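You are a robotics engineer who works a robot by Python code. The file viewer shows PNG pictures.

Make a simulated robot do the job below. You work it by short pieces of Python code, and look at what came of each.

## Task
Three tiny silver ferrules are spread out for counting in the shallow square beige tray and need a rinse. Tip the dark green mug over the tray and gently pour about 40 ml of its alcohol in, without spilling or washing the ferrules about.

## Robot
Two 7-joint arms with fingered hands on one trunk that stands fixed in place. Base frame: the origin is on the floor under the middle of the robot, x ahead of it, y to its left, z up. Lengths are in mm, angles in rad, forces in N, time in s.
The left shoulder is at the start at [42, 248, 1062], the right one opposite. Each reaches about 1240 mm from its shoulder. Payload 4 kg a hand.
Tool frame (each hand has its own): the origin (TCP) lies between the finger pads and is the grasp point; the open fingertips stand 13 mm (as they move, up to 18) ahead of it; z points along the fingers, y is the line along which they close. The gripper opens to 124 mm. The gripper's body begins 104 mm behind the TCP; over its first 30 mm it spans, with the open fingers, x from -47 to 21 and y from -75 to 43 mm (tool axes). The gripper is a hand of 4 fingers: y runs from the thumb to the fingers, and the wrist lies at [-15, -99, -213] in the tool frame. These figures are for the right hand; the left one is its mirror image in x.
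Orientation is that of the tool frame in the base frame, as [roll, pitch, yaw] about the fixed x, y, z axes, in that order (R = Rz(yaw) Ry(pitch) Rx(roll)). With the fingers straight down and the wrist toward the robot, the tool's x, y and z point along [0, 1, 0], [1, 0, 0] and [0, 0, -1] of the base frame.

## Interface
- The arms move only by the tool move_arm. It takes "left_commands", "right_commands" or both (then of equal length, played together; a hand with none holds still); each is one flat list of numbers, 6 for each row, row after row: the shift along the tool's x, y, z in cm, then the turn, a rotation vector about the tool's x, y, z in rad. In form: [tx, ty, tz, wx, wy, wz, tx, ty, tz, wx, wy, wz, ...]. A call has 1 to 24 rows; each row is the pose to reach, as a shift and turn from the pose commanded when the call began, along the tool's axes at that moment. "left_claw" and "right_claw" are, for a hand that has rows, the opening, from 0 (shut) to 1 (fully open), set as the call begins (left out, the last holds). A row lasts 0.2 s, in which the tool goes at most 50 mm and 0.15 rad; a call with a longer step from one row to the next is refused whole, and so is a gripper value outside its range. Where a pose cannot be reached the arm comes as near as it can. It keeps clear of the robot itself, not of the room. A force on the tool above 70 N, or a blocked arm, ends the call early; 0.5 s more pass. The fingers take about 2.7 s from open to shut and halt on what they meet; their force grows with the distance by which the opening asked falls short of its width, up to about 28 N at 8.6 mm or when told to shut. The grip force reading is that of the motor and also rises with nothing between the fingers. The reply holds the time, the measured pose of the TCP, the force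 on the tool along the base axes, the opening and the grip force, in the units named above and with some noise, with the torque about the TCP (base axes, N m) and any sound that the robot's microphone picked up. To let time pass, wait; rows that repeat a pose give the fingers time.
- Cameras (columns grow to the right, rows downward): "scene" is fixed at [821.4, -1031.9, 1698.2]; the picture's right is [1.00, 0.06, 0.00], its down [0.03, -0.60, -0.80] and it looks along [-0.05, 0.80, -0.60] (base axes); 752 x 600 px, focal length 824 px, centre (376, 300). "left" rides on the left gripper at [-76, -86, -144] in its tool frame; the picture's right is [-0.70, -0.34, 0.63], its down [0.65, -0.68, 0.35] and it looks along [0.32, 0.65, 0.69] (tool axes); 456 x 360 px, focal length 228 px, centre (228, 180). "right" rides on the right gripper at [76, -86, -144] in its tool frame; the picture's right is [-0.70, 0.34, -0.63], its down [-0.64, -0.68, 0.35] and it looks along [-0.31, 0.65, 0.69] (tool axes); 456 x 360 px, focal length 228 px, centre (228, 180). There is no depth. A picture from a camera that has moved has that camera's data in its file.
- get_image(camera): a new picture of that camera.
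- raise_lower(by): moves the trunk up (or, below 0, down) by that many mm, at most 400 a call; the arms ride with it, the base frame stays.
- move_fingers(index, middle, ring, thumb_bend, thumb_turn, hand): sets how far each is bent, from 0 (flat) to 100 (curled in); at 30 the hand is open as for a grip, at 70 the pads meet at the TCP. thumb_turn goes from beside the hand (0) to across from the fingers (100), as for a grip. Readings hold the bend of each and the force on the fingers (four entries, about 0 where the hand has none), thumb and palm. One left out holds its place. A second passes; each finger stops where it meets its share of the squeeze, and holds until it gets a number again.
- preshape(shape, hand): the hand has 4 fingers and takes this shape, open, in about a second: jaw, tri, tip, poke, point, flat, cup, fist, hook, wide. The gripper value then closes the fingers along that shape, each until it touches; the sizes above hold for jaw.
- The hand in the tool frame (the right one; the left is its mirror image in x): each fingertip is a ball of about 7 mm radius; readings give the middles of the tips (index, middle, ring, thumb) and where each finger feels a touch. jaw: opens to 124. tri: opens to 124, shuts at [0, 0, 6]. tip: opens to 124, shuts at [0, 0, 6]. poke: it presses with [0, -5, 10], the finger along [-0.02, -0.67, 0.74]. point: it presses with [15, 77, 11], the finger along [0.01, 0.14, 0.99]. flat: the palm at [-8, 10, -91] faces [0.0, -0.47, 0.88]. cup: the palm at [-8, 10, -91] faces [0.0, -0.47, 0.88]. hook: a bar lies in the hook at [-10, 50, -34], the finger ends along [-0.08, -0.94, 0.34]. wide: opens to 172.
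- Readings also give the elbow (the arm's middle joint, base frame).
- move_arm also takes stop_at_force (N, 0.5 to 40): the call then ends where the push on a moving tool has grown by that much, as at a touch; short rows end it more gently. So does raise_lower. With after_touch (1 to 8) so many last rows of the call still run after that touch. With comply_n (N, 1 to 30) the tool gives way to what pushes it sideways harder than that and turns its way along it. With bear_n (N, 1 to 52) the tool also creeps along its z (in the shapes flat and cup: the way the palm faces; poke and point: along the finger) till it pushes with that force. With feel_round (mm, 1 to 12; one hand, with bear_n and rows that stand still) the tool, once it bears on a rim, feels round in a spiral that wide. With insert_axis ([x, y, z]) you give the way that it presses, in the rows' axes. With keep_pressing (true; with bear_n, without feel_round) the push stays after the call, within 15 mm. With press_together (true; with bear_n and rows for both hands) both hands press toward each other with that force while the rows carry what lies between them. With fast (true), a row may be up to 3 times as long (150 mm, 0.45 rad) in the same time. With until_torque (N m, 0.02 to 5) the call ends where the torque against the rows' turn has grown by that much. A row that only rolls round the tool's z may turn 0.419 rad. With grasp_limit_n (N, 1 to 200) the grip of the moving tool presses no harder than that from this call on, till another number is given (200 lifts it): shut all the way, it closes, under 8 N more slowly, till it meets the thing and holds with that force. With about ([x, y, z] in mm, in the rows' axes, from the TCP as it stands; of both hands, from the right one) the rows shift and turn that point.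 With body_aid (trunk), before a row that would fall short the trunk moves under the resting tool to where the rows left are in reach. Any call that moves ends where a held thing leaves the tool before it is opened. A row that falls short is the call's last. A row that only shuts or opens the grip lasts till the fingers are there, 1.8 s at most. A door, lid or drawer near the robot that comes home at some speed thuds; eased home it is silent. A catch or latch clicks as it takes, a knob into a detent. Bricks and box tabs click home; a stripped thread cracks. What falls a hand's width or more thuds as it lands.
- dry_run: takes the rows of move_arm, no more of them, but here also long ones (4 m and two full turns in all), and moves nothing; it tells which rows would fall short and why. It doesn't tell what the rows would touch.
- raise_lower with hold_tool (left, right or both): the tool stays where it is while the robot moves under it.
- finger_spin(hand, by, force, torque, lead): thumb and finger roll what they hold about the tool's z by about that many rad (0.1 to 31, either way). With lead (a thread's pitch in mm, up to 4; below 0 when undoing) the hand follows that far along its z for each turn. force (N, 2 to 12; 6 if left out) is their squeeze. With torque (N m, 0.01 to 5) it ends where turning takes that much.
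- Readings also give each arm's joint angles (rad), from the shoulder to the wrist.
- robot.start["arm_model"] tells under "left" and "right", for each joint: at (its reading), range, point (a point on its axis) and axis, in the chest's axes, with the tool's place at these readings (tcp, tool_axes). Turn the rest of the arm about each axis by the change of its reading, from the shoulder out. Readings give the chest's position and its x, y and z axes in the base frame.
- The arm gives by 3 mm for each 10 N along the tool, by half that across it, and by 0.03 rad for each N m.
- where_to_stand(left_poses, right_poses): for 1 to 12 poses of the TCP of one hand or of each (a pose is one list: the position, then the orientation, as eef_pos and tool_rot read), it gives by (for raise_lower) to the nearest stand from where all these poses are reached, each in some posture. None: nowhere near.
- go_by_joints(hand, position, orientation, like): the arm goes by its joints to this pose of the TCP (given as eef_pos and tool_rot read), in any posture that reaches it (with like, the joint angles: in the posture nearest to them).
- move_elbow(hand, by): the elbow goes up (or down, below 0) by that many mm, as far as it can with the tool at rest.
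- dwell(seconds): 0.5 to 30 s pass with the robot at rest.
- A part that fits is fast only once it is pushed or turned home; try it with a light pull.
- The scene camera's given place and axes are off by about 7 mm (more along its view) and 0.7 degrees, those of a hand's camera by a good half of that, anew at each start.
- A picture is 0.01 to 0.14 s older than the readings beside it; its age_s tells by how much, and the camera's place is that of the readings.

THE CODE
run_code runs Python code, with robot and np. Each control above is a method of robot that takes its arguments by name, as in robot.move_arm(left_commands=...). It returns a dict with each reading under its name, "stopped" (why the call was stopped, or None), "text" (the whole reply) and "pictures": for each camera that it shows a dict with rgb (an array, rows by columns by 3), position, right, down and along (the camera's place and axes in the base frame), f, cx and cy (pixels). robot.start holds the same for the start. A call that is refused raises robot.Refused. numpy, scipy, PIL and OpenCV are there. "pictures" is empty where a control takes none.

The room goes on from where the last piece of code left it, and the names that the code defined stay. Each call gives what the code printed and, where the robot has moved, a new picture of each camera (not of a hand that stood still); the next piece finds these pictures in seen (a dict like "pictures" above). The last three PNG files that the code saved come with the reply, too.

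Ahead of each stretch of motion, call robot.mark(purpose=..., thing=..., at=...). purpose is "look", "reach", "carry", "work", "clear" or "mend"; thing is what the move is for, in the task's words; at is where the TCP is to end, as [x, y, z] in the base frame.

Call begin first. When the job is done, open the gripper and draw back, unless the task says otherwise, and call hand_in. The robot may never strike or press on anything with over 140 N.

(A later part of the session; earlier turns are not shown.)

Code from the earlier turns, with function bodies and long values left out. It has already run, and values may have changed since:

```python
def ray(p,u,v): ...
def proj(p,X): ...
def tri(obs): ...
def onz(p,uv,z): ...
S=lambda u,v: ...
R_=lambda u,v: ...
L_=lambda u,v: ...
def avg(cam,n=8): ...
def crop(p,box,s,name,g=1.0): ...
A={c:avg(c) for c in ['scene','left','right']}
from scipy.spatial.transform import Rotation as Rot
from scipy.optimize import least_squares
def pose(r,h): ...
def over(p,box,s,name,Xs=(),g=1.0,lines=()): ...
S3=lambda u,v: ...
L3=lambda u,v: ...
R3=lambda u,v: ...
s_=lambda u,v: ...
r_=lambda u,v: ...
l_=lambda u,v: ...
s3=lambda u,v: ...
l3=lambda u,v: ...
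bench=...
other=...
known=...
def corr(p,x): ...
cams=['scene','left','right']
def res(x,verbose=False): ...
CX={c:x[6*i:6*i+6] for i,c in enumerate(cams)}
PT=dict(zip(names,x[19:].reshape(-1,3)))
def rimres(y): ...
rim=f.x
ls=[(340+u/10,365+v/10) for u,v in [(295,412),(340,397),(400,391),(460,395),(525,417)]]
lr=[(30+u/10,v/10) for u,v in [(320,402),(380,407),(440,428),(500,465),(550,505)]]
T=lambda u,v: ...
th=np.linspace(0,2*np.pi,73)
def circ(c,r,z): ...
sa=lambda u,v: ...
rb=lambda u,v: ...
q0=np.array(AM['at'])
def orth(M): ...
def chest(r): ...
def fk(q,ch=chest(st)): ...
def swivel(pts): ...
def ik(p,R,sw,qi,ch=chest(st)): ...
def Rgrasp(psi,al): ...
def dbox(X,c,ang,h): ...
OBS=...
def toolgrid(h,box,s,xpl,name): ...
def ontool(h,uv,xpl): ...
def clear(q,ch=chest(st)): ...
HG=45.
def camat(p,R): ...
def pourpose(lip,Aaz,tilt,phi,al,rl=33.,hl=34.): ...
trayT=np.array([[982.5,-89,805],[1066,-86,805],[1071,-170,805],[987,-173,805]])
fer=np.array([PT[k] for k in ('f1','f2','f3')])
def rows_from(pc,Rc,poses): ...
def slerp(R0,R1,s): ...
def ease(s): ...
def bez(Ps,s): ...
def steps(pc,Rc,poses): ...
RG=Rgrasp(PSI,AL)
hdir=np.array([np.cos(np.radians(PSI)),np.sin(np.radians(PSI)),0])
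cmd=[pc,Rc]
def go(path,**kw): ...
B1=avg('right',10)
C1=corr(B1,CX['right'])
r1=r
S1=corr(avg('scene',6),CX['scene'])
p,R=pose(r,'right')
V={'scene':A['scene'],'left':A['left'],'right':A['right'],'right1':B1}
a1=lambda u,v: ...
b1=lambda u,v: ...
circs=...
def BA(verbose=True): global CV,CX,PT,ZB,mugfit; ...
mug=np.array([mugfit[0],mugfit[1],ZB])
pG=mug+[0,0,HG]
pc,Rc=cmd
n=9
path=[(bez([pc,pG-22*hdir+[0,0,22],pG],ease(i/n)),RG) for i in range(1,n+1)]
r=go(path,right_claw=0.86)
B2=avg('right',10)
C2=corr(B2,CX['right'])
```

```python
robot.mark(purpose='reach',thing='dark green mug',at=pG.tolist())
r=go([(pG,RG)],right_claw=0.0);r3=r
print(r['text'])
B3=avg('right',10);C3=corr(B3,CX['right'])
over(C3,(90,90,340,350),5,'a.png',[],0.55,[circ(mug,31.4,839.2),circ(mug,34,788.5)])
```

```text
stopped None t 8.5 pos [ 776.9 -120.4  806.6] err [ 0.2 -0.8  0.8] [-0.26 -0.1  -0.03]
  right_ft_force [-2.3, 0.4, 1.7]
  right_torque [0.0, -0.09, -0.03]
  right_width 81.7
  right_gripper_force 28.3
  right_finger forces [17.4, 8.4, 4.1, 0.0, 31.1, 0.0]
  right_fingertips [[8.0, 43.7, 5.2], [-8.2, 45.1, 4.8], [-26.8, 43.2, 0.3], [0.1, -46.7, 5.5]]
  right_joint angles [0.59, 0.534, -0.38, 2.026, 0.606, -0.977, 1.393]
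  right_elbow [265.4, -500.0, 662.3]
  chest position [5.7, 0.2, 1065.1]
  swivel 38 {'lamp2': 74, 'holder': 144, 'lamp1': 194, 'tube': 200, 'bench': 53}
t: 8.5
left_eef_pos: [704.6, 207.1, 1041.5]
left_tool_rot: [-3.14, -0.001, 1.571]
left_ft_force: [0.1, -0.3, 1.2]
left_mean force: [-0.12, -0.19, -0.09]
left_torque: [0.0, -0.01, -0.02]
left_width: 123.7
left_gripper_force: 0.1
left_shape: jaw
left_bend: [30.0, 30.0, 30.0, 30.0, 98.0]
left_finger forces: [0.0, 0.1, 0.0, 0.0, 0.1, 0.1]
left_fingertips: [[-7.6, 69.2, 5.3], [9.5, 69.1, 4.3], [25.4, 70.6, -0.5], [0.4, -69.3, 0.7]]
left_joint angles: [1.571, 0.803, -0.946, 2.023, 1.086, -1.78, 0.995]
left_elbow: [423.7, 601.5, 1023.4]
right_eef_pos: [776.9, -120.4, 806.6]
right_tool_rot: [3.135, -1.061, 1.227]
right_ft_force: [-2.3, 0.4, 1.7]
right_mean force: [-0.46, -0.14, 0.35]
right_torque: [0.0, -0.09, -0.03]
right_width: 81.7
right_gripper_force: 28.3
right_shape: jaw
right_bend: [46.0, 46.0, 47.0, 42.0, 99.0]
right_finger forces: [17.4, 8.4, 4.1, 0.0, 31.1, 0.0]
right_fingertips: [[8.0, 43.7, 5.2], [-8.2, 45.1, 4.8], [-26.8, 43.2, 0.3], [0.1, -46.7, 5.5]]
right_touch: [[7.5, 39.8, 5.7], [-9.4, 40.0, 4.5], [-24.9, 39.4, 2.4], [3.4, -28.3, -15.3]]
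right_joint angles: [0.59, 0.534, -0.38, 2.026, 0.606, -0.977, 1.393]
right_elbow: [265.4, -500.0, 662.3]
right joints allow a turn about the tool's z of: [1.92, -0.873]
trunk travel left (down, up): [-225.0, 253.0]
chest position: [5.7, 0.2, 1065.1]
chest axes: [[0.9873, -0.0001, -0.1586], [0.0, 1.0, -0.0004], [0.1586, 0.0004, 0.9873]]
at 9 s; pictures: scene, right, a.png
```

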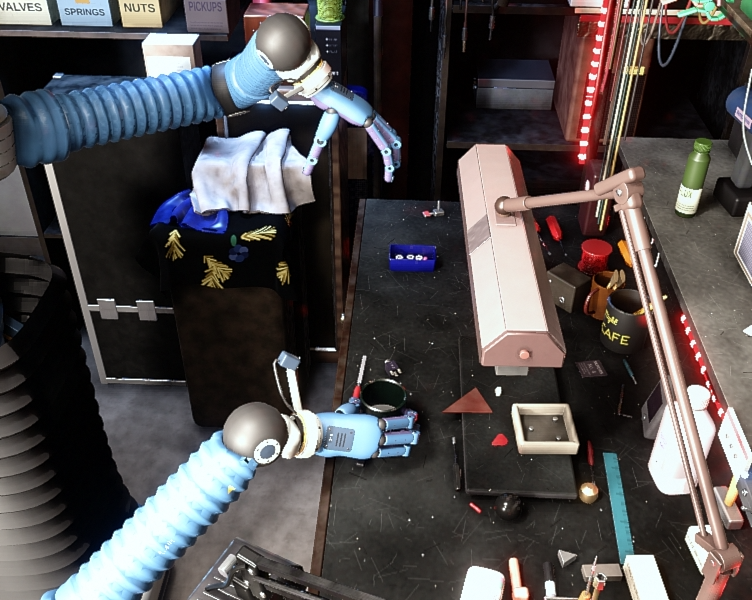

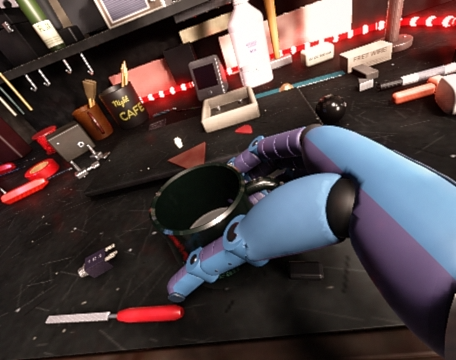

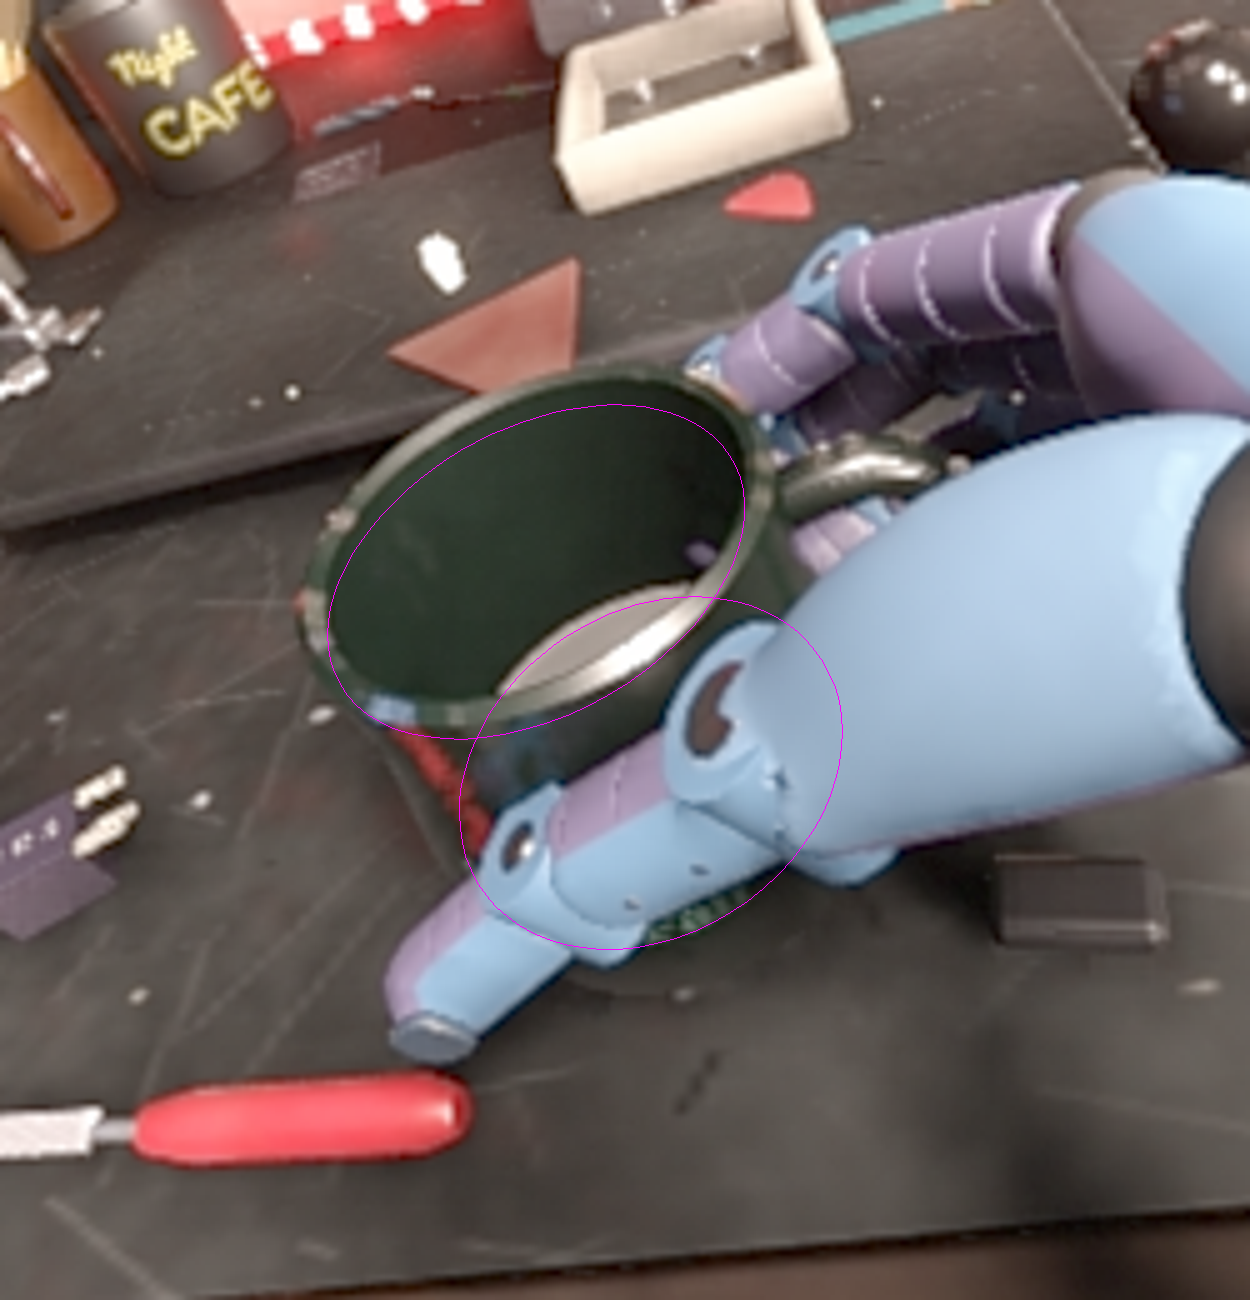

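```python
def fitrim(obs,c0,n0,rad=31.3):
    e1=np.cross(n0,[1,0.3,0.1]);e1/=np.linalg.norm(e1);e2=np.cross(n0,e1)
    def un(y):
        n=n0+y[3]*e1+y[4]*e2;return y[:3],n/np.linalg.norm(n)
    def f(y):
        c,n=un(y);out=[]
        for cam,uv in obs:
            o,d=ray(cam,*uv);X=o+d*((c-o)@n)/(d@n);out.append(np.linalg.norm(X-c)-rad)
        return out
    s=least_squares(f,np.r_[c0,0,0],loss='soft_l1',f_scale=0.5);return (*un(s.x),np.round(s.fun,1))
pts3=[(327,620),(335,565),(365,510),(420,455),(480,415),(550,385),(620,378),(680,388),(725,420),(748,470),(745,520),(720,565),(690,590),(640,625),(580,663),(510,692),(450,702),(390,695),(345,668)]
c3,n3,e=fitrim([(C3,(90+u/5,90+v/5)) for u,v in pts3],np.array([777,-119,839.]),np.array([0,0,1.]));print(c3,n3,e)
pts2=[(318,640),(330,580),(370,520),(430,462),(500,420),(570,402),(640,400),(700,420),(738,470),(742,520),(725,575),(700,612),(650,660),(590,700),(520,728),(470,742),(400,742),(345,712)]
c2,n2,e=fitrim([(C2,(90+u/5,90+v/5)) for u,v in pts2],np.array([777,-119,839.]),np.array([0,0,1.]));print(c2,n2,e)
S3_=corr(avg('scene',6),CX['scene'])
def circ3(c,n,r):
    e1=np.cross(n,[1,0.3,0.1]);e1/=np.linalg.norm(e1);e2=np.cross(n,e1);return c+r*(np.cos(th)[:,None]*e1+np.sin(th)[:,None]*e2)
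over(S3_,(330,365,430,465),10,'a.png',[],0.55,[circ3(c3,n3,31.3)])
crop(B3,(130,140,300,310),7,'b.png',0.5)
```

```text
[ 777.81152618 -121.52904271  844.1544188 ] [0.02507888 0.011344   0.99962111] [-0.1 -0.3 -0.2 -0.2  0.2  1.  -0.1 -0.4 -0.6  0.2  1.2  1.2 -0.  -1.2
 -0.9 -0.2  0.1  0.4  0.4]
[ 775.78815979 -120.80889827  841.88069008] [0.00123772 0.01782881 0.99984029] [-0.2 -0.  -0.4  0.1  0.8 -0.1 -0.3 -0.1 -0.   0.1  0.3  0.2 -0.2 -0.3
 -0.5  0.1  0.5  0.2]
at 9 s; pictures: a.png, b.png
```

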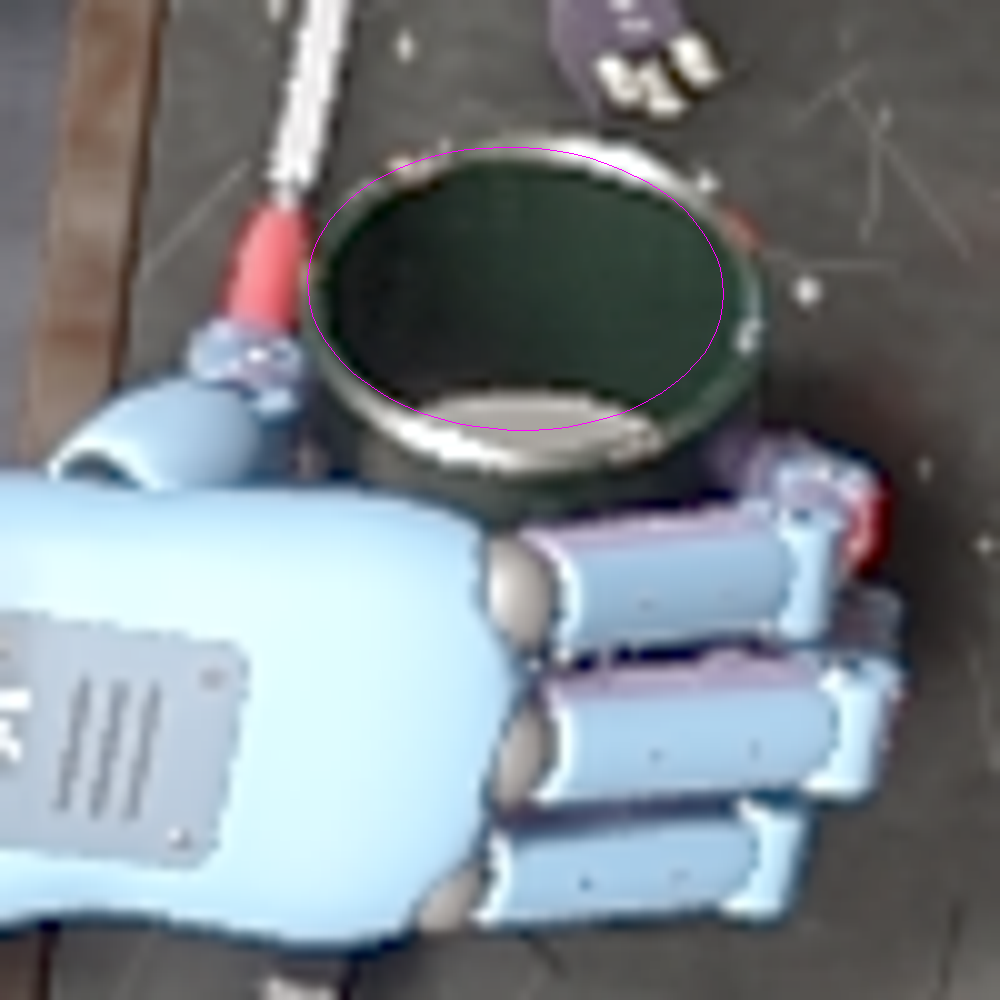

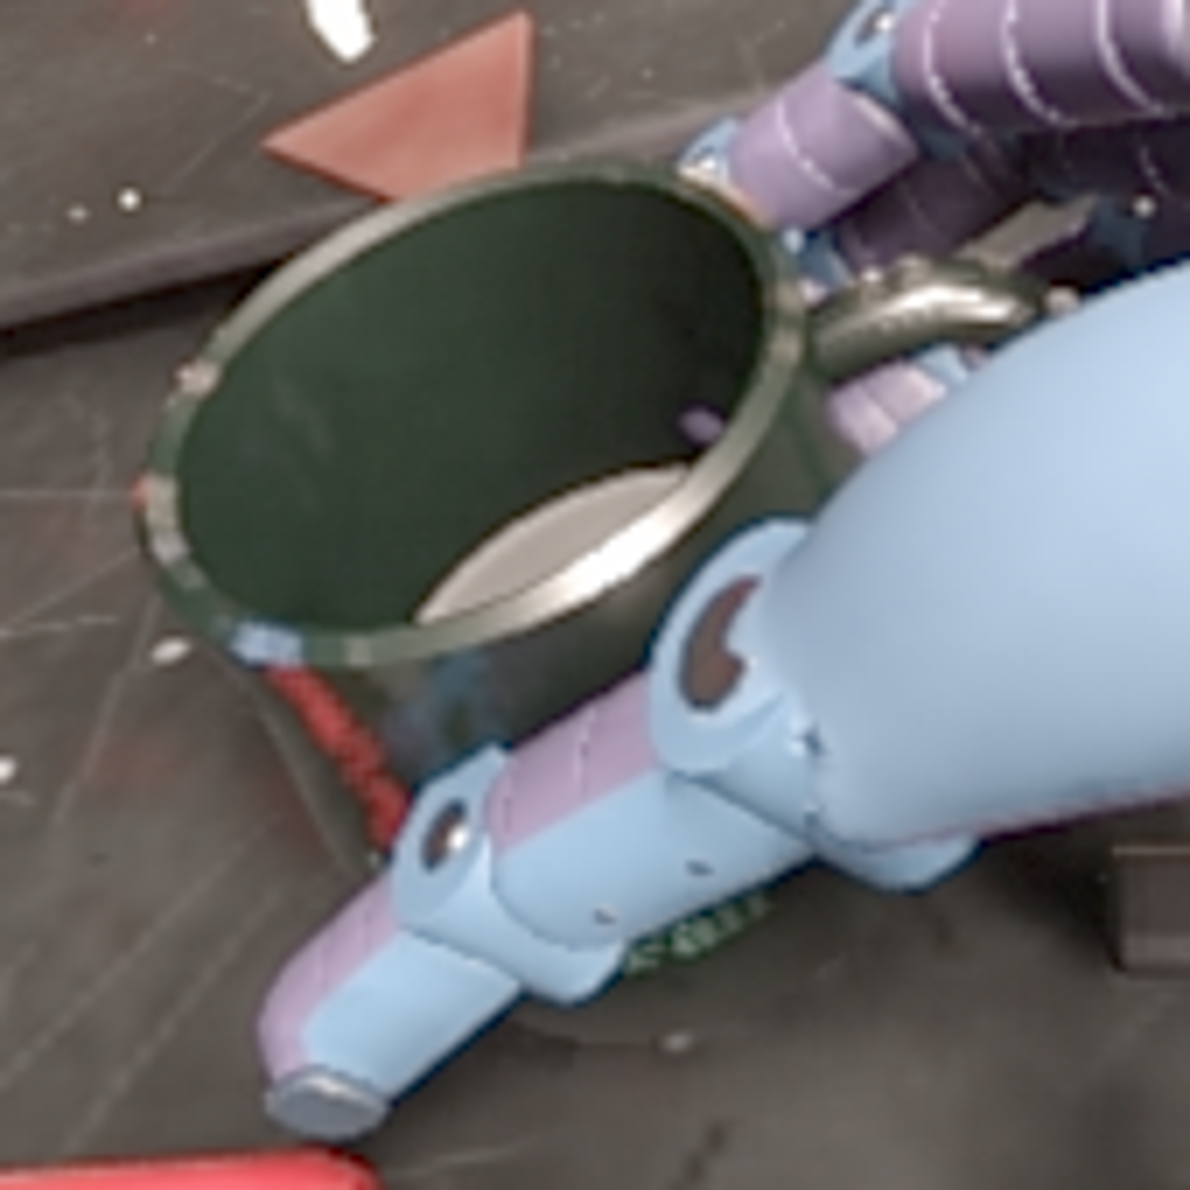

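```python
def Vmodel(prof,H=78.5):
    zz=np.arange(prof[0][0]+.25,H,.5);rr_=np.interp(zz,*zip(*prof))
    def V(tilt,head=0.):
        t=np.radians(tilt);rl=prof[-1][1]
        # keep points with  z cos t - x sin t < H cos t - rl sin t + head
        x0=(zz*np.cos(t)-H*np.cos(t)+rl*np.sin(t)-head)/np.sin(t)
        u=np.clip(x0/rr_,-1,1);return float((rr_**2*(np.arccos(u)-u*np.sqrt(1-u*u))).sum()*.5/1000)
    V0=lambda h:float((np.pi*rr_[zz<h]**2).sum()*.5/1000)
    return V,V0
pin=[(5,25),(9,29.5),(19,32.7),(32,33.8),(49,32.9),(64,31.9),(78.5,31.7)]
Vb,V0b=Vmodel(pin);Vc,V0c=Vmodel([(5,31.7),(78.5,31.7)])
print(V0b(28),V0c(28))
for t in range(56,92,2):print(t,round(Vb(t),1),round(Vc(t),1),round(Vb(t,1.5),1))
p3,R3m=pose(r3,'right')
rimT=R3m.T@(np.array([781,-121,840.5])-p3);axT=R3m.T@np.array([0.02,0.003,1]);axT/=np.linalg.norm(axT);print(rimT,axT)
```

```text
70.70774976657475 72.60996595831448
56 90.4 87.9 97.7
58 82.5 80.0 89.6
60 74.8 72.4 81.8
62 67.4 65.1 74.2
64 60.3 58.1 66.9
66 53.6 51.4 59.9
68 47.1 45.0 53.2
70 41.0 39.0 46.9
72 35.2 33.3 40.8
74 29.7 27.9 35.1
76 24.6 22.9 29.7
78 19.8 18.2 24.6
80 15.4 13.9 19.9
82 11.4 10.0 15.5
84 7.8 6.5 11.5
86 4.8 3.6 8.0
88 2.4 1.3 5.0
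90 0.8 0.0 2.7
[ 29.98813954   4.1665865  -15.80288087] [ 0.87733259  0.02097591 -0.47942418]
at 9 s; pictures: none, as the robot has not moved
```

```python
OBS['tube']=(np.array([946,-32,1032.]),np.radians(2),np.array([23,240,14.]))
LOW={'tray':(np.array([1026.5,-131,795.5]),np.radians(3),np.array([44,44,10.5])),
'board':(np.array([982,-72,773.]),np.radians(2),np.array([80,168,13.])),
'tri':(np.array([911,-67,775.]),0,np.array([42,32,13.])),
'white':(np.array([962,-50,785.]),0,np.array([8,10,9.])),
'pick':(np.array([958,-152,785.]),0,np.array([14,14,3.])),
'bench':OBS['bench']}
pout=[(0,28),(9,33),(19,36.5),(32,37.6),(49,36.7),(64,35.7),(77,35.5),(79,34)]
def mugframe():
    a=axT;f=np.array([0,0,1.])-a*a[2];f/=np.linalg.norm(f);return np.c_[f,np.cross(a,f),a]   # mug axes in tool frame: forward, left, up
def mugpts():
    M=mugframe();hs=np.linspace(0,79,28);rs_=np.interp(hs,*zip(*pout));t=np.linspace(0,2*np.pi,60,endpoint=False)
    return np.concatenate([rimT+np.c_[r*np.cos(t),r*np.sin(t),np.full(60,h-78.5)]@M.T for h,r in zip(hs,rs_)])
HAND=np.array([[0.1,-46.7,5.5,9],[0,-49,9,8],[0,-38,-22,11],[0,-32,-58,13],[8,44,5,9],[-8,45,5,9],[-27,43,0,9],[-30,53,-22,10],[-34,58,-52,11],[-36,35,-100,12],[-25,-30,-130,22],[76,-86,-144,22]],float)
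def lowclear(p,R):
    X=p+mugpts()@R.T;H=p+HAND[:,:3]@R.T
    return {k:(round(float(dbox(X,*o).min()),1),round(float((dbox(H,*o)-HAND[:,3]).min()),1)) for k,o in LOW.items()}
def pourpose(lip,Az,tilt,phi,rl=32.):
    M=mugframe();a=np.radians(Az);d=np.array([np.cos(a),np.sin(a),0])
    Rm=Rot.from_rotvec(np.cross([0,0,1],d)*np.radians(tilt)).as_matrix()@Rot.from_euler('z',Az-phi,degrees=True).as_matrix()
    R=Rm@M.T;lt=rimT+M@np.array([np.cos(np.radians(phi)),np.sin(np.radians(phi)),0])*rl
    return lip-R@lt,R
def lipz(xy,Az,tilt,phi,m=6):
    for z in np.arange(810,900,.5):
        if min(min(v) for v in lowclear(*pourpose(np.r_[xy,z],Az,tilt,phi)).values())>=m:return z
for Az in (80,95,110):
  for phi in (25,32,39):
    xy=np.array([1031,-131])-8*np.array([np.cos(np.radians(Az)),np.sin(np.radians(Az))])
    for tilt in (58,74):
        z=lipz(xy,Az,tilt,phi);p,R=pourpose(np.r_[xy,z],Az,tilt,phi);q,e=ik(p,R,np.radians(42),q0)
        print(Az,phi,tilt,z,lowclear(p,R)['tray'],lowclear(p,R)['board'],fk(q)[2][5].round(0),q.round(1),clear(q))
```

```text
80 25 58 842.5 (6.0, 11.4) (18.3, 30.8) [ 849. -151. 1012.] [ 1.2  0.3 -0.7  1.4  0.1 -1.4  0.9] {'lamp2': 34, 'holder': 103, 'lamp1': 2, 'tube': 1, 'bench': 96}
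80 25 74 828.5 (6.0, 8.2) (21.9, 27.2) [ 858. -103. 1003.] [ 1.2  0.3 -0.7  1.3 -0.1 -1.4  0.8] {'lamp2': 57, 'holder': 127, 'lamp1': 3, 'tube': 1, 'bench': 90}
80 32 58 842.5 (6.0, 6.4) (18.3, 26.4) [ 837. -137.  993.] [ 1.1  0.3 -0.7  1.4 -0.1 -1.3  1. ] {'lamp2': 44, 'holder': 116, 'lamp1': 22, 'tube': 17, 'bench': 86}
80 32 74 832.5 (9.8, 6.3) (25.9, 26.2) [844. -95. 986.] [ 1.1  0.3 -0.7  1.4 -0.2 -1.4  0.8] {'lamp2': 64, 'holder': 137, 'lamp1': 23, 'tube': 16, 'bench': 81}
80 39 58 846.5 (9.5, 6.3) (22.3, 26.3) [ 827. -122.  976.] [ 1.1  0.3 -0.7  1.4 -0.2 -1.3  1.1] {'lamp2': 55, 'holder': 128, 'lamp1': 37, 'tube': 28, 'bench': 79}
80 39 74 837.0 (14.0, 6.1) (30.4, 26.1) [833. -86. 967.] [ 1.1  0.3 -0.7  1.4 -0.4 -1.4  0.9] {'lamp2': 72, 'holder': 147, 'lamp1': 40, 'tube': 27, 'bench': 72}
95 25 58 842.0 (6.2, 10.3) (17.8, 30.3) [ 861. -197. 1011.] [ 1.2  0.4 -0.7  1.4  0.3 -1.2  0.7] {'lamp2': 10, 'holder': 79, 'lamp1': -3, 'tube': -5, 'bench': 98}
95 25 74 828.0 (6.0, 7.4) (21.4, 26.7) [ 857. -149. 1003.] [ 1.2  0.3 -0.7  1.4  0.1 -1.2  0.6] {'lamp2': 35, 'holder': 105, 'lamp1': 4, 'tube': 0, 'bench': 91}
95 32 58 842.5 (6.6, 6.4) (18.3, 26.4) [ 845. -187.  993.] [ 1.1  0.4 -0.7  1.4  0.1 -1.1  0.8] {'lamp2': 19, 'holder': 89, 'lamp1': 18, 'tube': 13, 'bench': 87}
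95 32 74 832.0 (9.9, 6.0) (25.4, 25.7) [ 841. -144.  985.] [ 1.1  0.3 -0.7  1.4 -0.  -1.2  0.7] {'lamp2': 41, 'holder': 114, 'lamp1': 24, 'tube': 16, 'bench': 82}
95 39 58 846.5 (10.3, 6.3) (22.3, 26.3) [ 831. -175.  976.] [ 1.1  0.4 -0.7  1.4 -0.  -1.1  0.9] {'lamp2': 29, 'holder': 102, 'lamp1': 34, 'tube': 26, 'bench': 80}
95 39 74 837.0 (14.5, 6.2) (30.4, 26.1) [ 828. -139.  967.] [ 1.1  0.3 -0.7  1.4 -0.2 -1.1  0.8] {'lamp2': 48, 'holder': 123, 'lamp1': 41, 'tube': 28, 'bench': 73}
110 25 58 843.5 (6.2, 14.5) (19.3, 31.8) [ 884. -239. 1013.] [ 1.2  0.4 -0.6  1.3  0.6 -1.   0.4] {'lamp2': -10, 'holder': 56, 'lamp1': -16, 'tube': -17, 'bench': 100}
110 25 74 829.0 (6.2, 13.1) (22.4, 27.7) [ 867. -194. 1004.] [ 1.2  0.4 -0.7  1.3  0.3 -1.   0.3] {'lamp2': 13, 'holder': 82, 'lamp1': -1, 'tube': -5, 'bench': 93}
110 32 58 843.5 (6.2, 8.9) (19.3, 27.4) [ 865. -233.  994.] [ 1.1  0.4 -0.6  1.3  0.4 -0.9  0.5] {'lamp2': -5, 'holder': 64, 'lamp1': 8, 'tube': 3, 'bench': 89}
110 32 74 829.0 (6.2, 7.7) (22.4, 22.7) [ 851. -193.  982.] [ 1.1  0.4 -0.7  1.4  0.2 -1.   0.4] {'lamp2': 17, 'holder': 89, 'lamp1': 23, 'tube': 15, 'bench': 82}
110 39 58 846.0 (8.4, 6.2) (21.8, 25.8) [ 850. -225.  976.] [ 1.1  0.4 -0.6  1.4  0.3 -0.9  0.7] {'lamp2': 0, 'holder': 73, 'lamp1': 29, 'tube': 20, 'bench': 80}
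110 39 74 833.5 (10.4, 6.0) (26.9, 22.6) [ 837. -191.  963.] [ 1.1  0.4 -0.7  1.4  0.1 -0.9  0.6] {'lamp2': 21, 'holder': 96, 'lamp1': 42, 'tube': 30, 'bench': 72}
at 9 s; pictures: none, as the robot has not moved
```

```python
AZ,PHI=74.,38.
lipxy=np.array([1027.5,-141.])
for tilt in (50,54,58,62,66,70,74,78):
    z=lipz(lipxy,AZ,tilt,PHI);p,R=pourpose(np.r_[lipxy,z],AZ,tilt,PHI);q,e=ik(p,R,np.radians(42),q0)
    print(tilt,z,p.round(0),lowclear(p,R)['tray'],lowclear(p,R)['board'],clear(q))
pE,RE=pourpose(np.r_[lipxy,856],AZ,50,PHI)
pc,Rc=cmd
def Rpath(yawfrac,tilt):
    # upright grasp orientation -> yawed and tilted
    R_up=pourpose(np.zeros(3),AZ,0,PHI)[1]
    Ry=slerp(RG,R_up,yawfrac)
    dvec=Ry@mugframe()@np.array([np.cos(np.radians(PHI)),np.sin(np.radians(PHI)),0]);ax=np.cross([0,0,1],dvec);ax/=np.linalg.norm(ax)
    return Rot.from_rotvec(ax*np.radians(tilt)).as_matrix()@Ry
def sm(s,a,b): return ease(np.clip((s-a)/(b-a),0,1))
n=24
path=[]
for i in range(1,n+1):
    s=i/n
    path.append((bez([pG,pG+[0,0,75],np.array([850,-170,872]),pE+[-50,-5,4],pE],ease(s)),Rpath(sm(s,0.15,0.8),50*sm(s,0.25,1.0))))
print(steps(pc,Rc,path),Rot.from_matrix(path[-1][1].T@RE).magnitude())
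q=np.array(r3['right_joint angles'])
for p,R in path:
    q,e=ik(p,R,np.radians(42),q);lc=lowclear(p,R);k=min(lc,key=lambda k:min(lc[k]));print(p.round(0),round(np.degrees(np.arccos((R@axT)[2]))),k,lc[k],lc['tray'],clear(q))
print(robot.dry_run(right_commands=rows_from(pc,Rc,path))['text'])
```

```text
50 851.5 [1012. -184.  853.] (6.2, 7.9) (18.1, 27.9) {'lamp2': 54, 'holder': 127, 'lamp1': 37, 'tube': 31, 'bench': 81}
54 848.0 [1012. -184.  853.] (7.2, 6.3) (19.1, 26.3) {'lamp2': 58, 'holder': 131, 'lamp1': 36, 'tube': 30, 'bench': 80}
58 846.0 [1012. -183.  854.] (9.2, 6.4) (21.8, 26.4) {'lamp2': 61, 'holder': 135, 'lamp1': 35, 'tube': 28, 'bench': 79}
62 843.5 [1012. -183.  854.] (10.5, 6.1) (24.0, 26.1) {'lamp2': 65, 'holder': 139, 'lamp1': 35, 'tube': 27, 'bench': 78}
66 841.0 [1013. -182.  855.] (11.5, 6.0) (25.9, 25.9) {'lamp2': 70, 'holder': 144, 'lamp1': 35, 'tube': 26, 'bench': 76}
70 839.0 [1013. -181.  856.] (12.8, 6.4) (28.3, 26.3) {'lamp2': 75, 'holder': 148, 'lamp1': 35, 'tube': 25, 'bench': 75}
74 836.0 [1013. -180.  856.] (13.3, 6.0) (29.4, 25.8) {'lamp2': 79, 'holder': 153, 'lamp1': 37, 'tube': 26, 'bench': 73}
78 833.5 [1014. -178.  856.] (13.9, 6.1) (30.9, 25.8) {'lamp2': 84, 'holder': 158, 'lamp1': 39, 'tube': 28, 'bench': 70}
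(np.float64(20.42539306341328), 0.08765330868447828) 9.617428180369156e-17
[ 777. -120.  807.] 1 bench (1.1, 13.6) (164.2, 152.2) {'lamp2': 65, 'holder': 135, 'lamp1': 194, 'tube': 194, 'bench': 49}
[ 777. -120.  811.] 1 bench (5.3, 17.9) (164.0, 152.3) {'lamp2': 65, 'holder': 134, 'lamp1': 190, 'tube': 191, 'bench': 53}
[ 777. -120.  818.] 1 bench (11.5, 24.1) (163.4, 152.2) {'lamp2': 63, 'holder': 132, 'lamp1': 185, 'tube': 186, 'bench': 59}
[ 779. -121.  825.] 1 bench (19.2, 31.7) (162.0, 151.7) {'lamp2': 61, 'holder': 129, 'lamp1': 178, 'tube': 180, 'bench': 67}
[ 782. -123.  834.] 1 bench (27.3, 39.9) (159.7, 150.4) {'lamp2': 60, 'holder': 126, 'lamp1': 170, 'tube': 173, 'bench': 75}
[ 787. -126.  842.] 1 bench (35.4, 48.0) (155.9, 147.3) {'lamp2': 60, 'holder': 125, 'lamp1': 162, 'tube': 165, 'bench': 83}
[ 794. -130.  849.] 1 bench (42.8, 55.7) (149.8, 142.6) {'lamp2': 59, 'holder': 124, 'lamp1': 154, 'tube': 157, 'bench': 91}
[ 804. -135.  855.] 2 bench (48.8, 62.8) (141.4, 136.2) {'lamp2': 60, 'holder': 123, 'lamp1': 144, 'tube': 148, 'bench': 100}
[ 816. -140.  860.] 4 tri (47.7, 82.6) (130.9, 127.8) {'lamp2': 59, 'holder': 123, 'lamp1': 133, 'tube': 137, 'bench': 108}
[ 830. -147.  863.] 6 tri (46.7, 91.2) (118.0, 117.6) {'lamp2': 58, 'holder': 121, 'lamp1': 122, 'tube': 125, 'bench': 115}
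[ 847. -153.  866.] 9 board (44.5, 61.1) (103.1, 106.0) {'lamp2': 57, 'holder': 120, 'lamp1': 109, 'tube': 112, 'bench': 122}
[ 865. -160.  866.] 13 board (36.4, 59.0) (87.0, 93.7) {'lamp2': 55, 'holder': 119, 'lamp1': 97, 'tube': 98, 'bench': 129}
[ 885. -166.  866.] 17 board (31.3, 60.0) (69.9, 82.5) {'lamp2': 52, 'holder': 118, 'lamp1': 85, 'tube': 84, 'bench': 129}
[ 904. -171.  866.] 21 board (28.8, 60.9) (52.9, 73.5) {'lamp2': 50, 'holder': 117, 'lamp1': 74, 'tube': 70, 'bench': 121}
[ 924. -176.  865.] 25 board (27.1, 51.4) (37.1, 67.5) {'lamp2': 49, 'holder': 117, 'lamp1': 65, 'tube': 56, 'bench': 113}
[ 942. -179.  863.] 29 tray (23.9, 65.2) (23.9, 65.2) {'lamp2': 47, 'holder': 117, 'lamp1': 58, 'tube': 46, 'bench': 105}
[ 959. -182.  862.] 33 tray (14.7, 52.1) (14.7, 52.1) {'lamp2': 47, 'holder': 118, 'lamp1': 46, 'tube': 38, 'bench': 99}
[ 973. -183.  861.] 37 tray (9.8, 38.3) (9.8, 38.3) {'lamp2': 47, 'holder': 119, 'lamp1': 40, 'tube': 34, 'bench': 94}
[ 985. -184.  860.] 41 tray (8.9, 27.7) (8.9, 27.7) {'lamp2': 49, 'holder': 121, 'lamp1': 41, 'tube': 32, 'bench': 90}
[ 995. -185.  859.] 44 tray (9.4, 20.3) (9.4, 20.3) {'lamp2': 49, 'holder': 121, 'lamp1': 42, 'tube': 28, 'bench': 87}
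[1003. -184.  858.] 46 tray (9.8, 15.8) (9.8, 15.8) {'lamp2': 50, 'holder': 123, 'lamp1': 38, 'tube': 27, 'bench': 86}
[1008. -184.  858.] 48 tray (9.9, 13.5) (9.9, 13.5) {'lamp2': 51, 'holder': 125, 'lamp1': 35, 'tube': 26, 'bench': 84}
[1011. -184.  857.] 50 tray (10.1, 12.6) (10.1, 12.6) {'lamp2': 53, 'holder': 126, 'lamp1': 34, 'tube': 26, 'bench': 83}
[1012. -184.  857.] 50 tray (10.2, 12.4) (10.2, 12.4) {'lamp2': 53, 'holder': 126, 'lamp1': 33, 'tube': 26, 'bench': 83}
every row is in reach
right fingertips at the last pose, as now bent (base frame): [[1047.0, -204.0, 876.0], [1039.0, -218.0, 872.0], [1026.0, -230.0, 870.0], [983.0, -158.0, 829.0]]
at 9 s; pictures: scene
```

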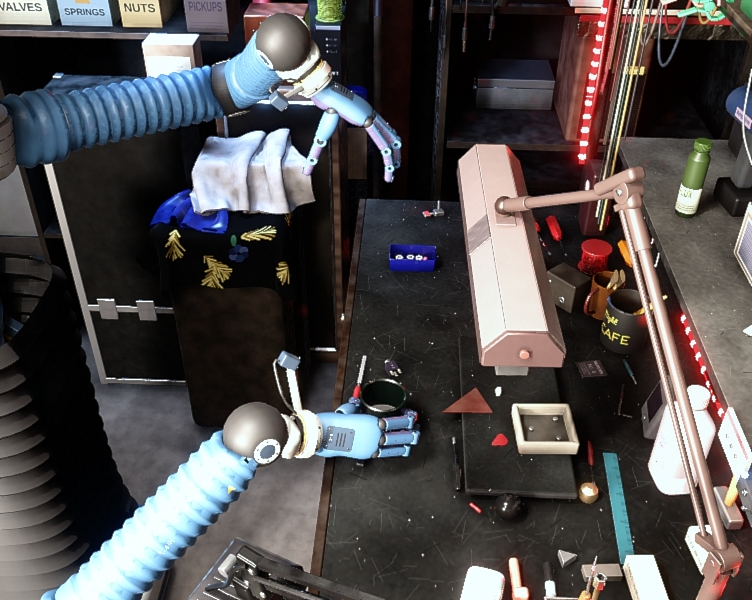

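```python
pM=np.array([958,-183,866.])
n=20;path=[]
for i in range(1,n+1):
    s=i/n
    path.append((bez([pG,pG+[0,0,72],np.array([840,-165,872]),pM],ease(s)),Rpath(sm(s,0.15,0.95),38*sm(s,0.28,1.0))))
print(steps(pc,Rc,path),[min(min(v) for v in lowclear(*a).values()) for a in path])
robot.mark(purpose='carry',thing='dark green mug',at=pM.tolist())
r=go(path);r4=r;print(r['right_touch'])
B4=avg('right',10);C4=corr(B4,CX['right']);S4=corr(avg('scene',6),CX['scene'])
p,R=pose(r,'right')
over(C4,(30,110,300,340),5,'a.png',list(fer)+list(trayT),0.6,[circ3(p+R@rimT,R@axT,32)])
over(S4,(400,330,620,500),6,'b.png',[],0.6,[circ3(p+R@rimT,R@axT,32)])
```

```text
(np.float64(18.58622052090767), 0.08674110034809683) [1.1, 5.4, 11.8, 19.6, 27.9, 36.2, 43.7, 49.5, 51.5, 50.6, 51.5, 43.6, 36.8, 32.5, 30.9, 30.1, 29.4, 25.0, 21.4, 20.4]
stopped None t 13.7 pos [ 957.7 -183.2  864.3] err [-0.3 -0.2 -1.7] [-0.13 -0.15  0.07]
  right_ft_force [-0.4, 0.4, -3.5]
  right_torque [0.03, 0.0, 0.0]
  right_width 80.6
  right_gripper_force 27.9
  right_finger forces [15.6, 6.8, 3.3, 0.0, 26.0, 0.0]
  right_fingertips [[8.0, 43.2, 4.8], [-9.3, 44.4, 6.3], [-25.0, 40.8, 1.4], [-0.2, -47.8, 6.5]]
  right_joint angles [1.012, 0.38, -0.637, 1.679, -0.126, -1.45, 1.405]
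  right_elbow [432.2, -419.6, 764.1]
  chest position [9.1, 1.8, 1066.4]
  swivel 40 {'lamp2': 57, 'holder': 129, 'lamp1': 43, 'tube': 26, 'bench': 102}
[[5.8, 40.1, 4.7], [-9.4, 40.2, 4.1], [-24.5, 37.0, 2.0], [3.0, -29.9, -14.4]]
at 14 s; pictures: scene, right, a.png, b.png
```

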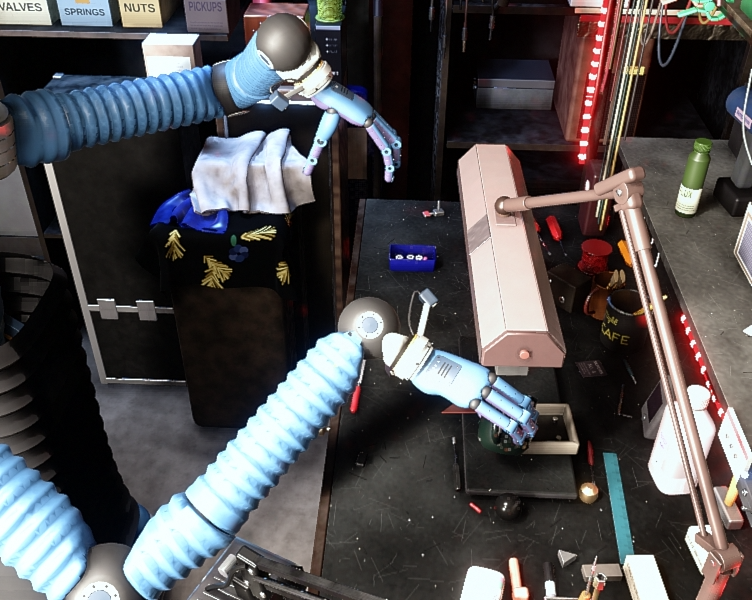

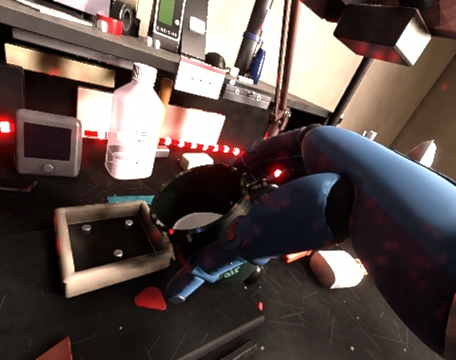

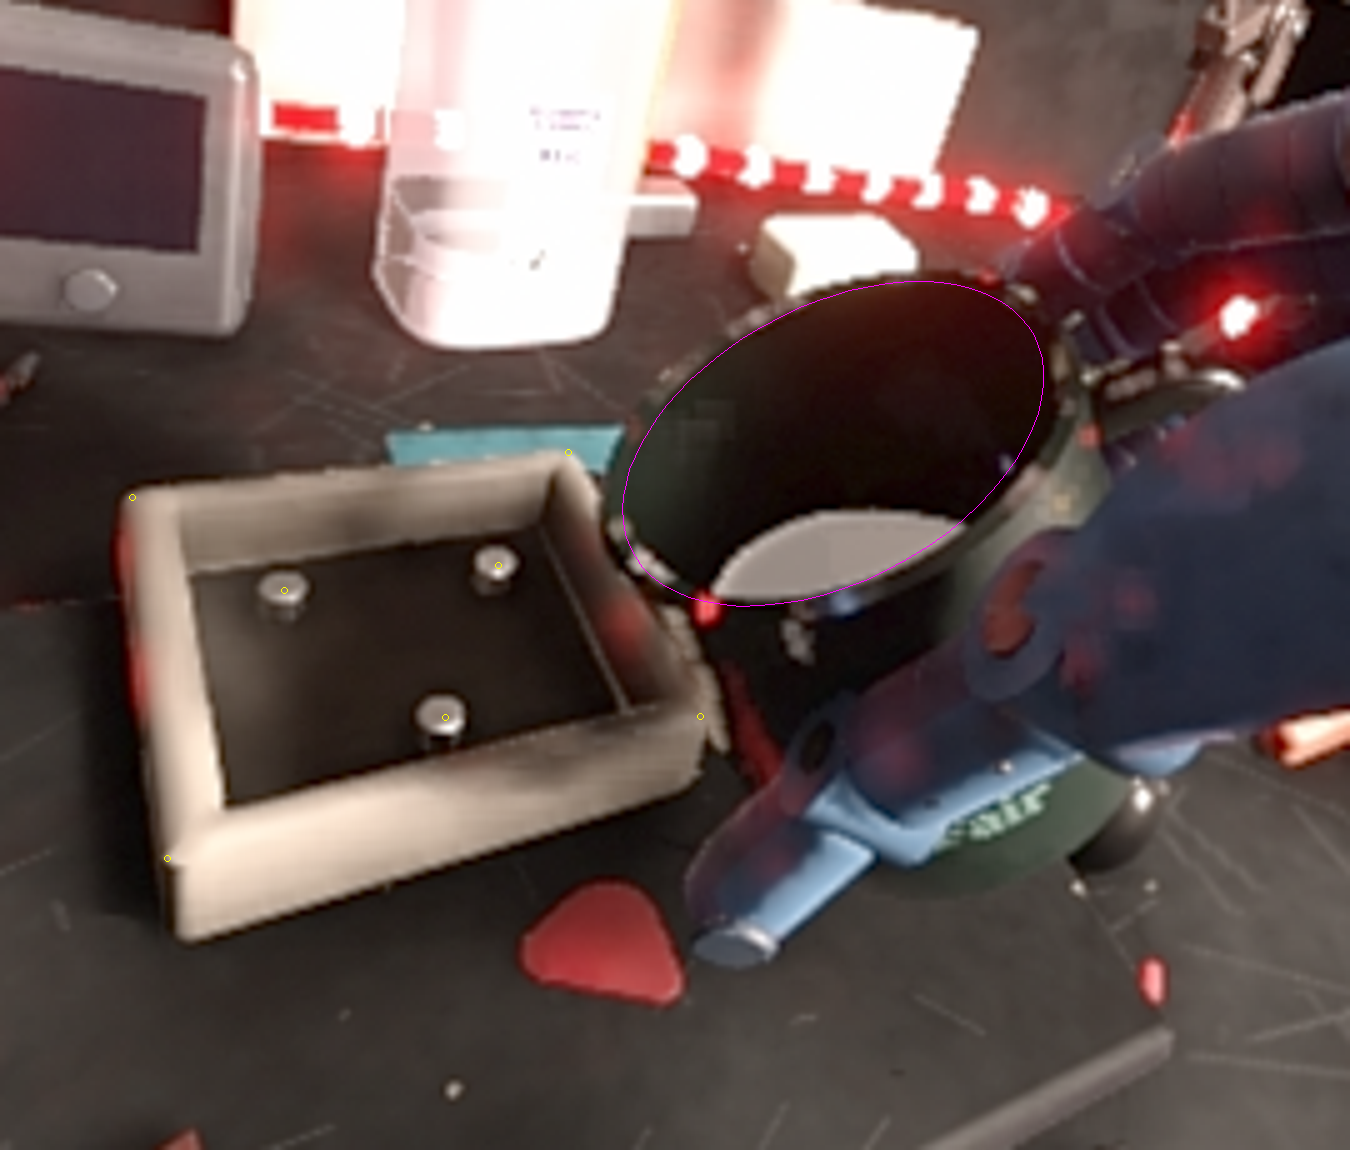

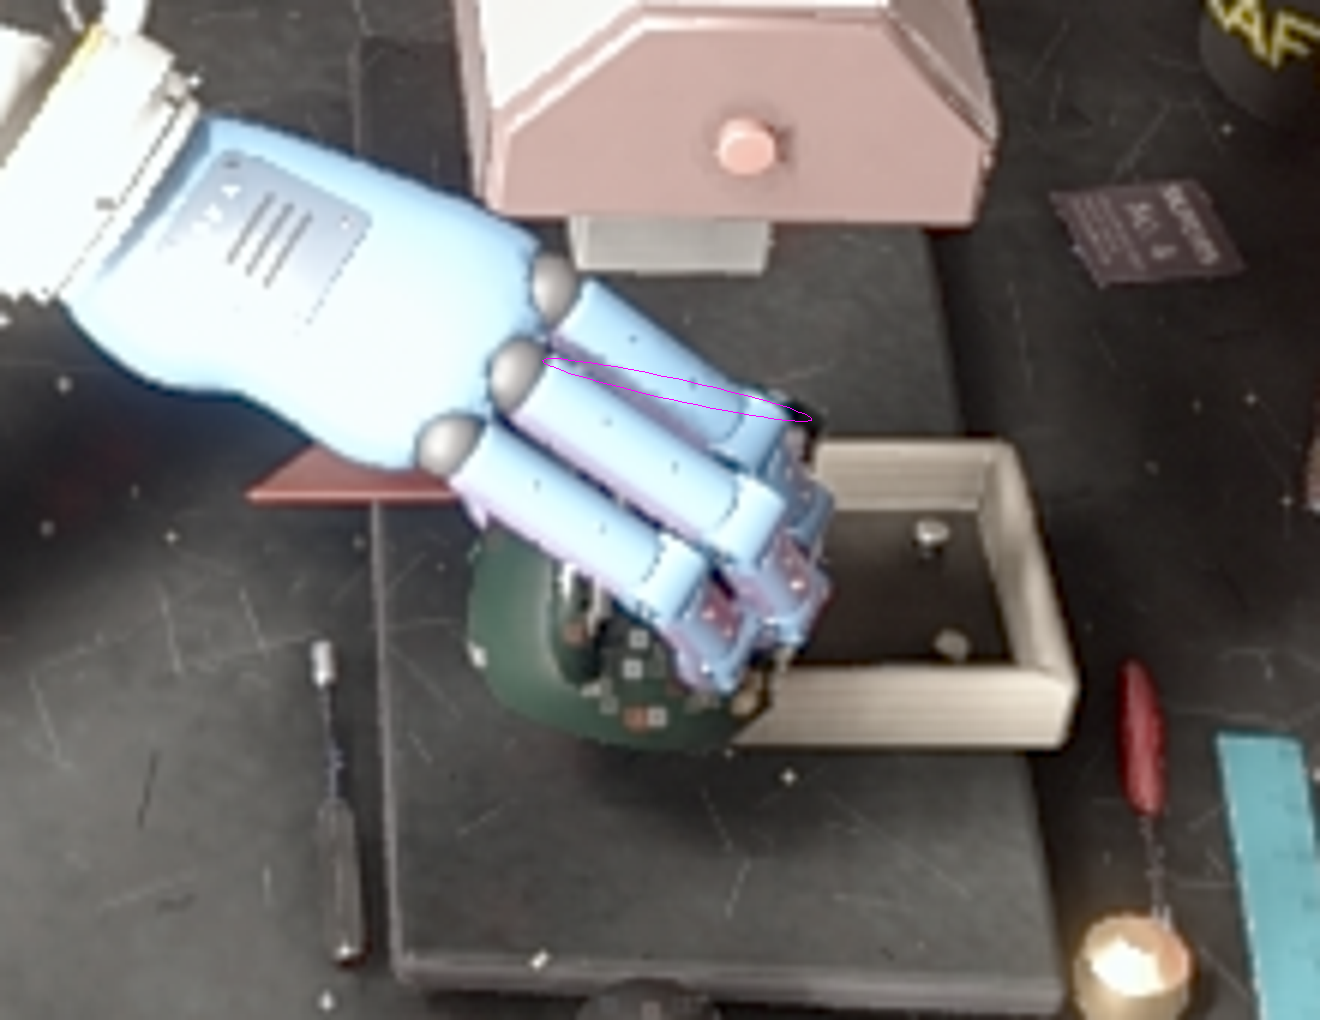

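```python
B4=avg('right',24);C4=corr(B4,CX['right'])
crop(B4,(45,190,185,305),10,'a.png',0.55)
crop(B4,(140,150,270,260),10,'b.png',0.45)
L4=avg('left',10)
crop(L4,(300,0,456,110),8,'c.png',0.6)
```

```text
at 14 s; pictures: a.png, b.png, c.png
```

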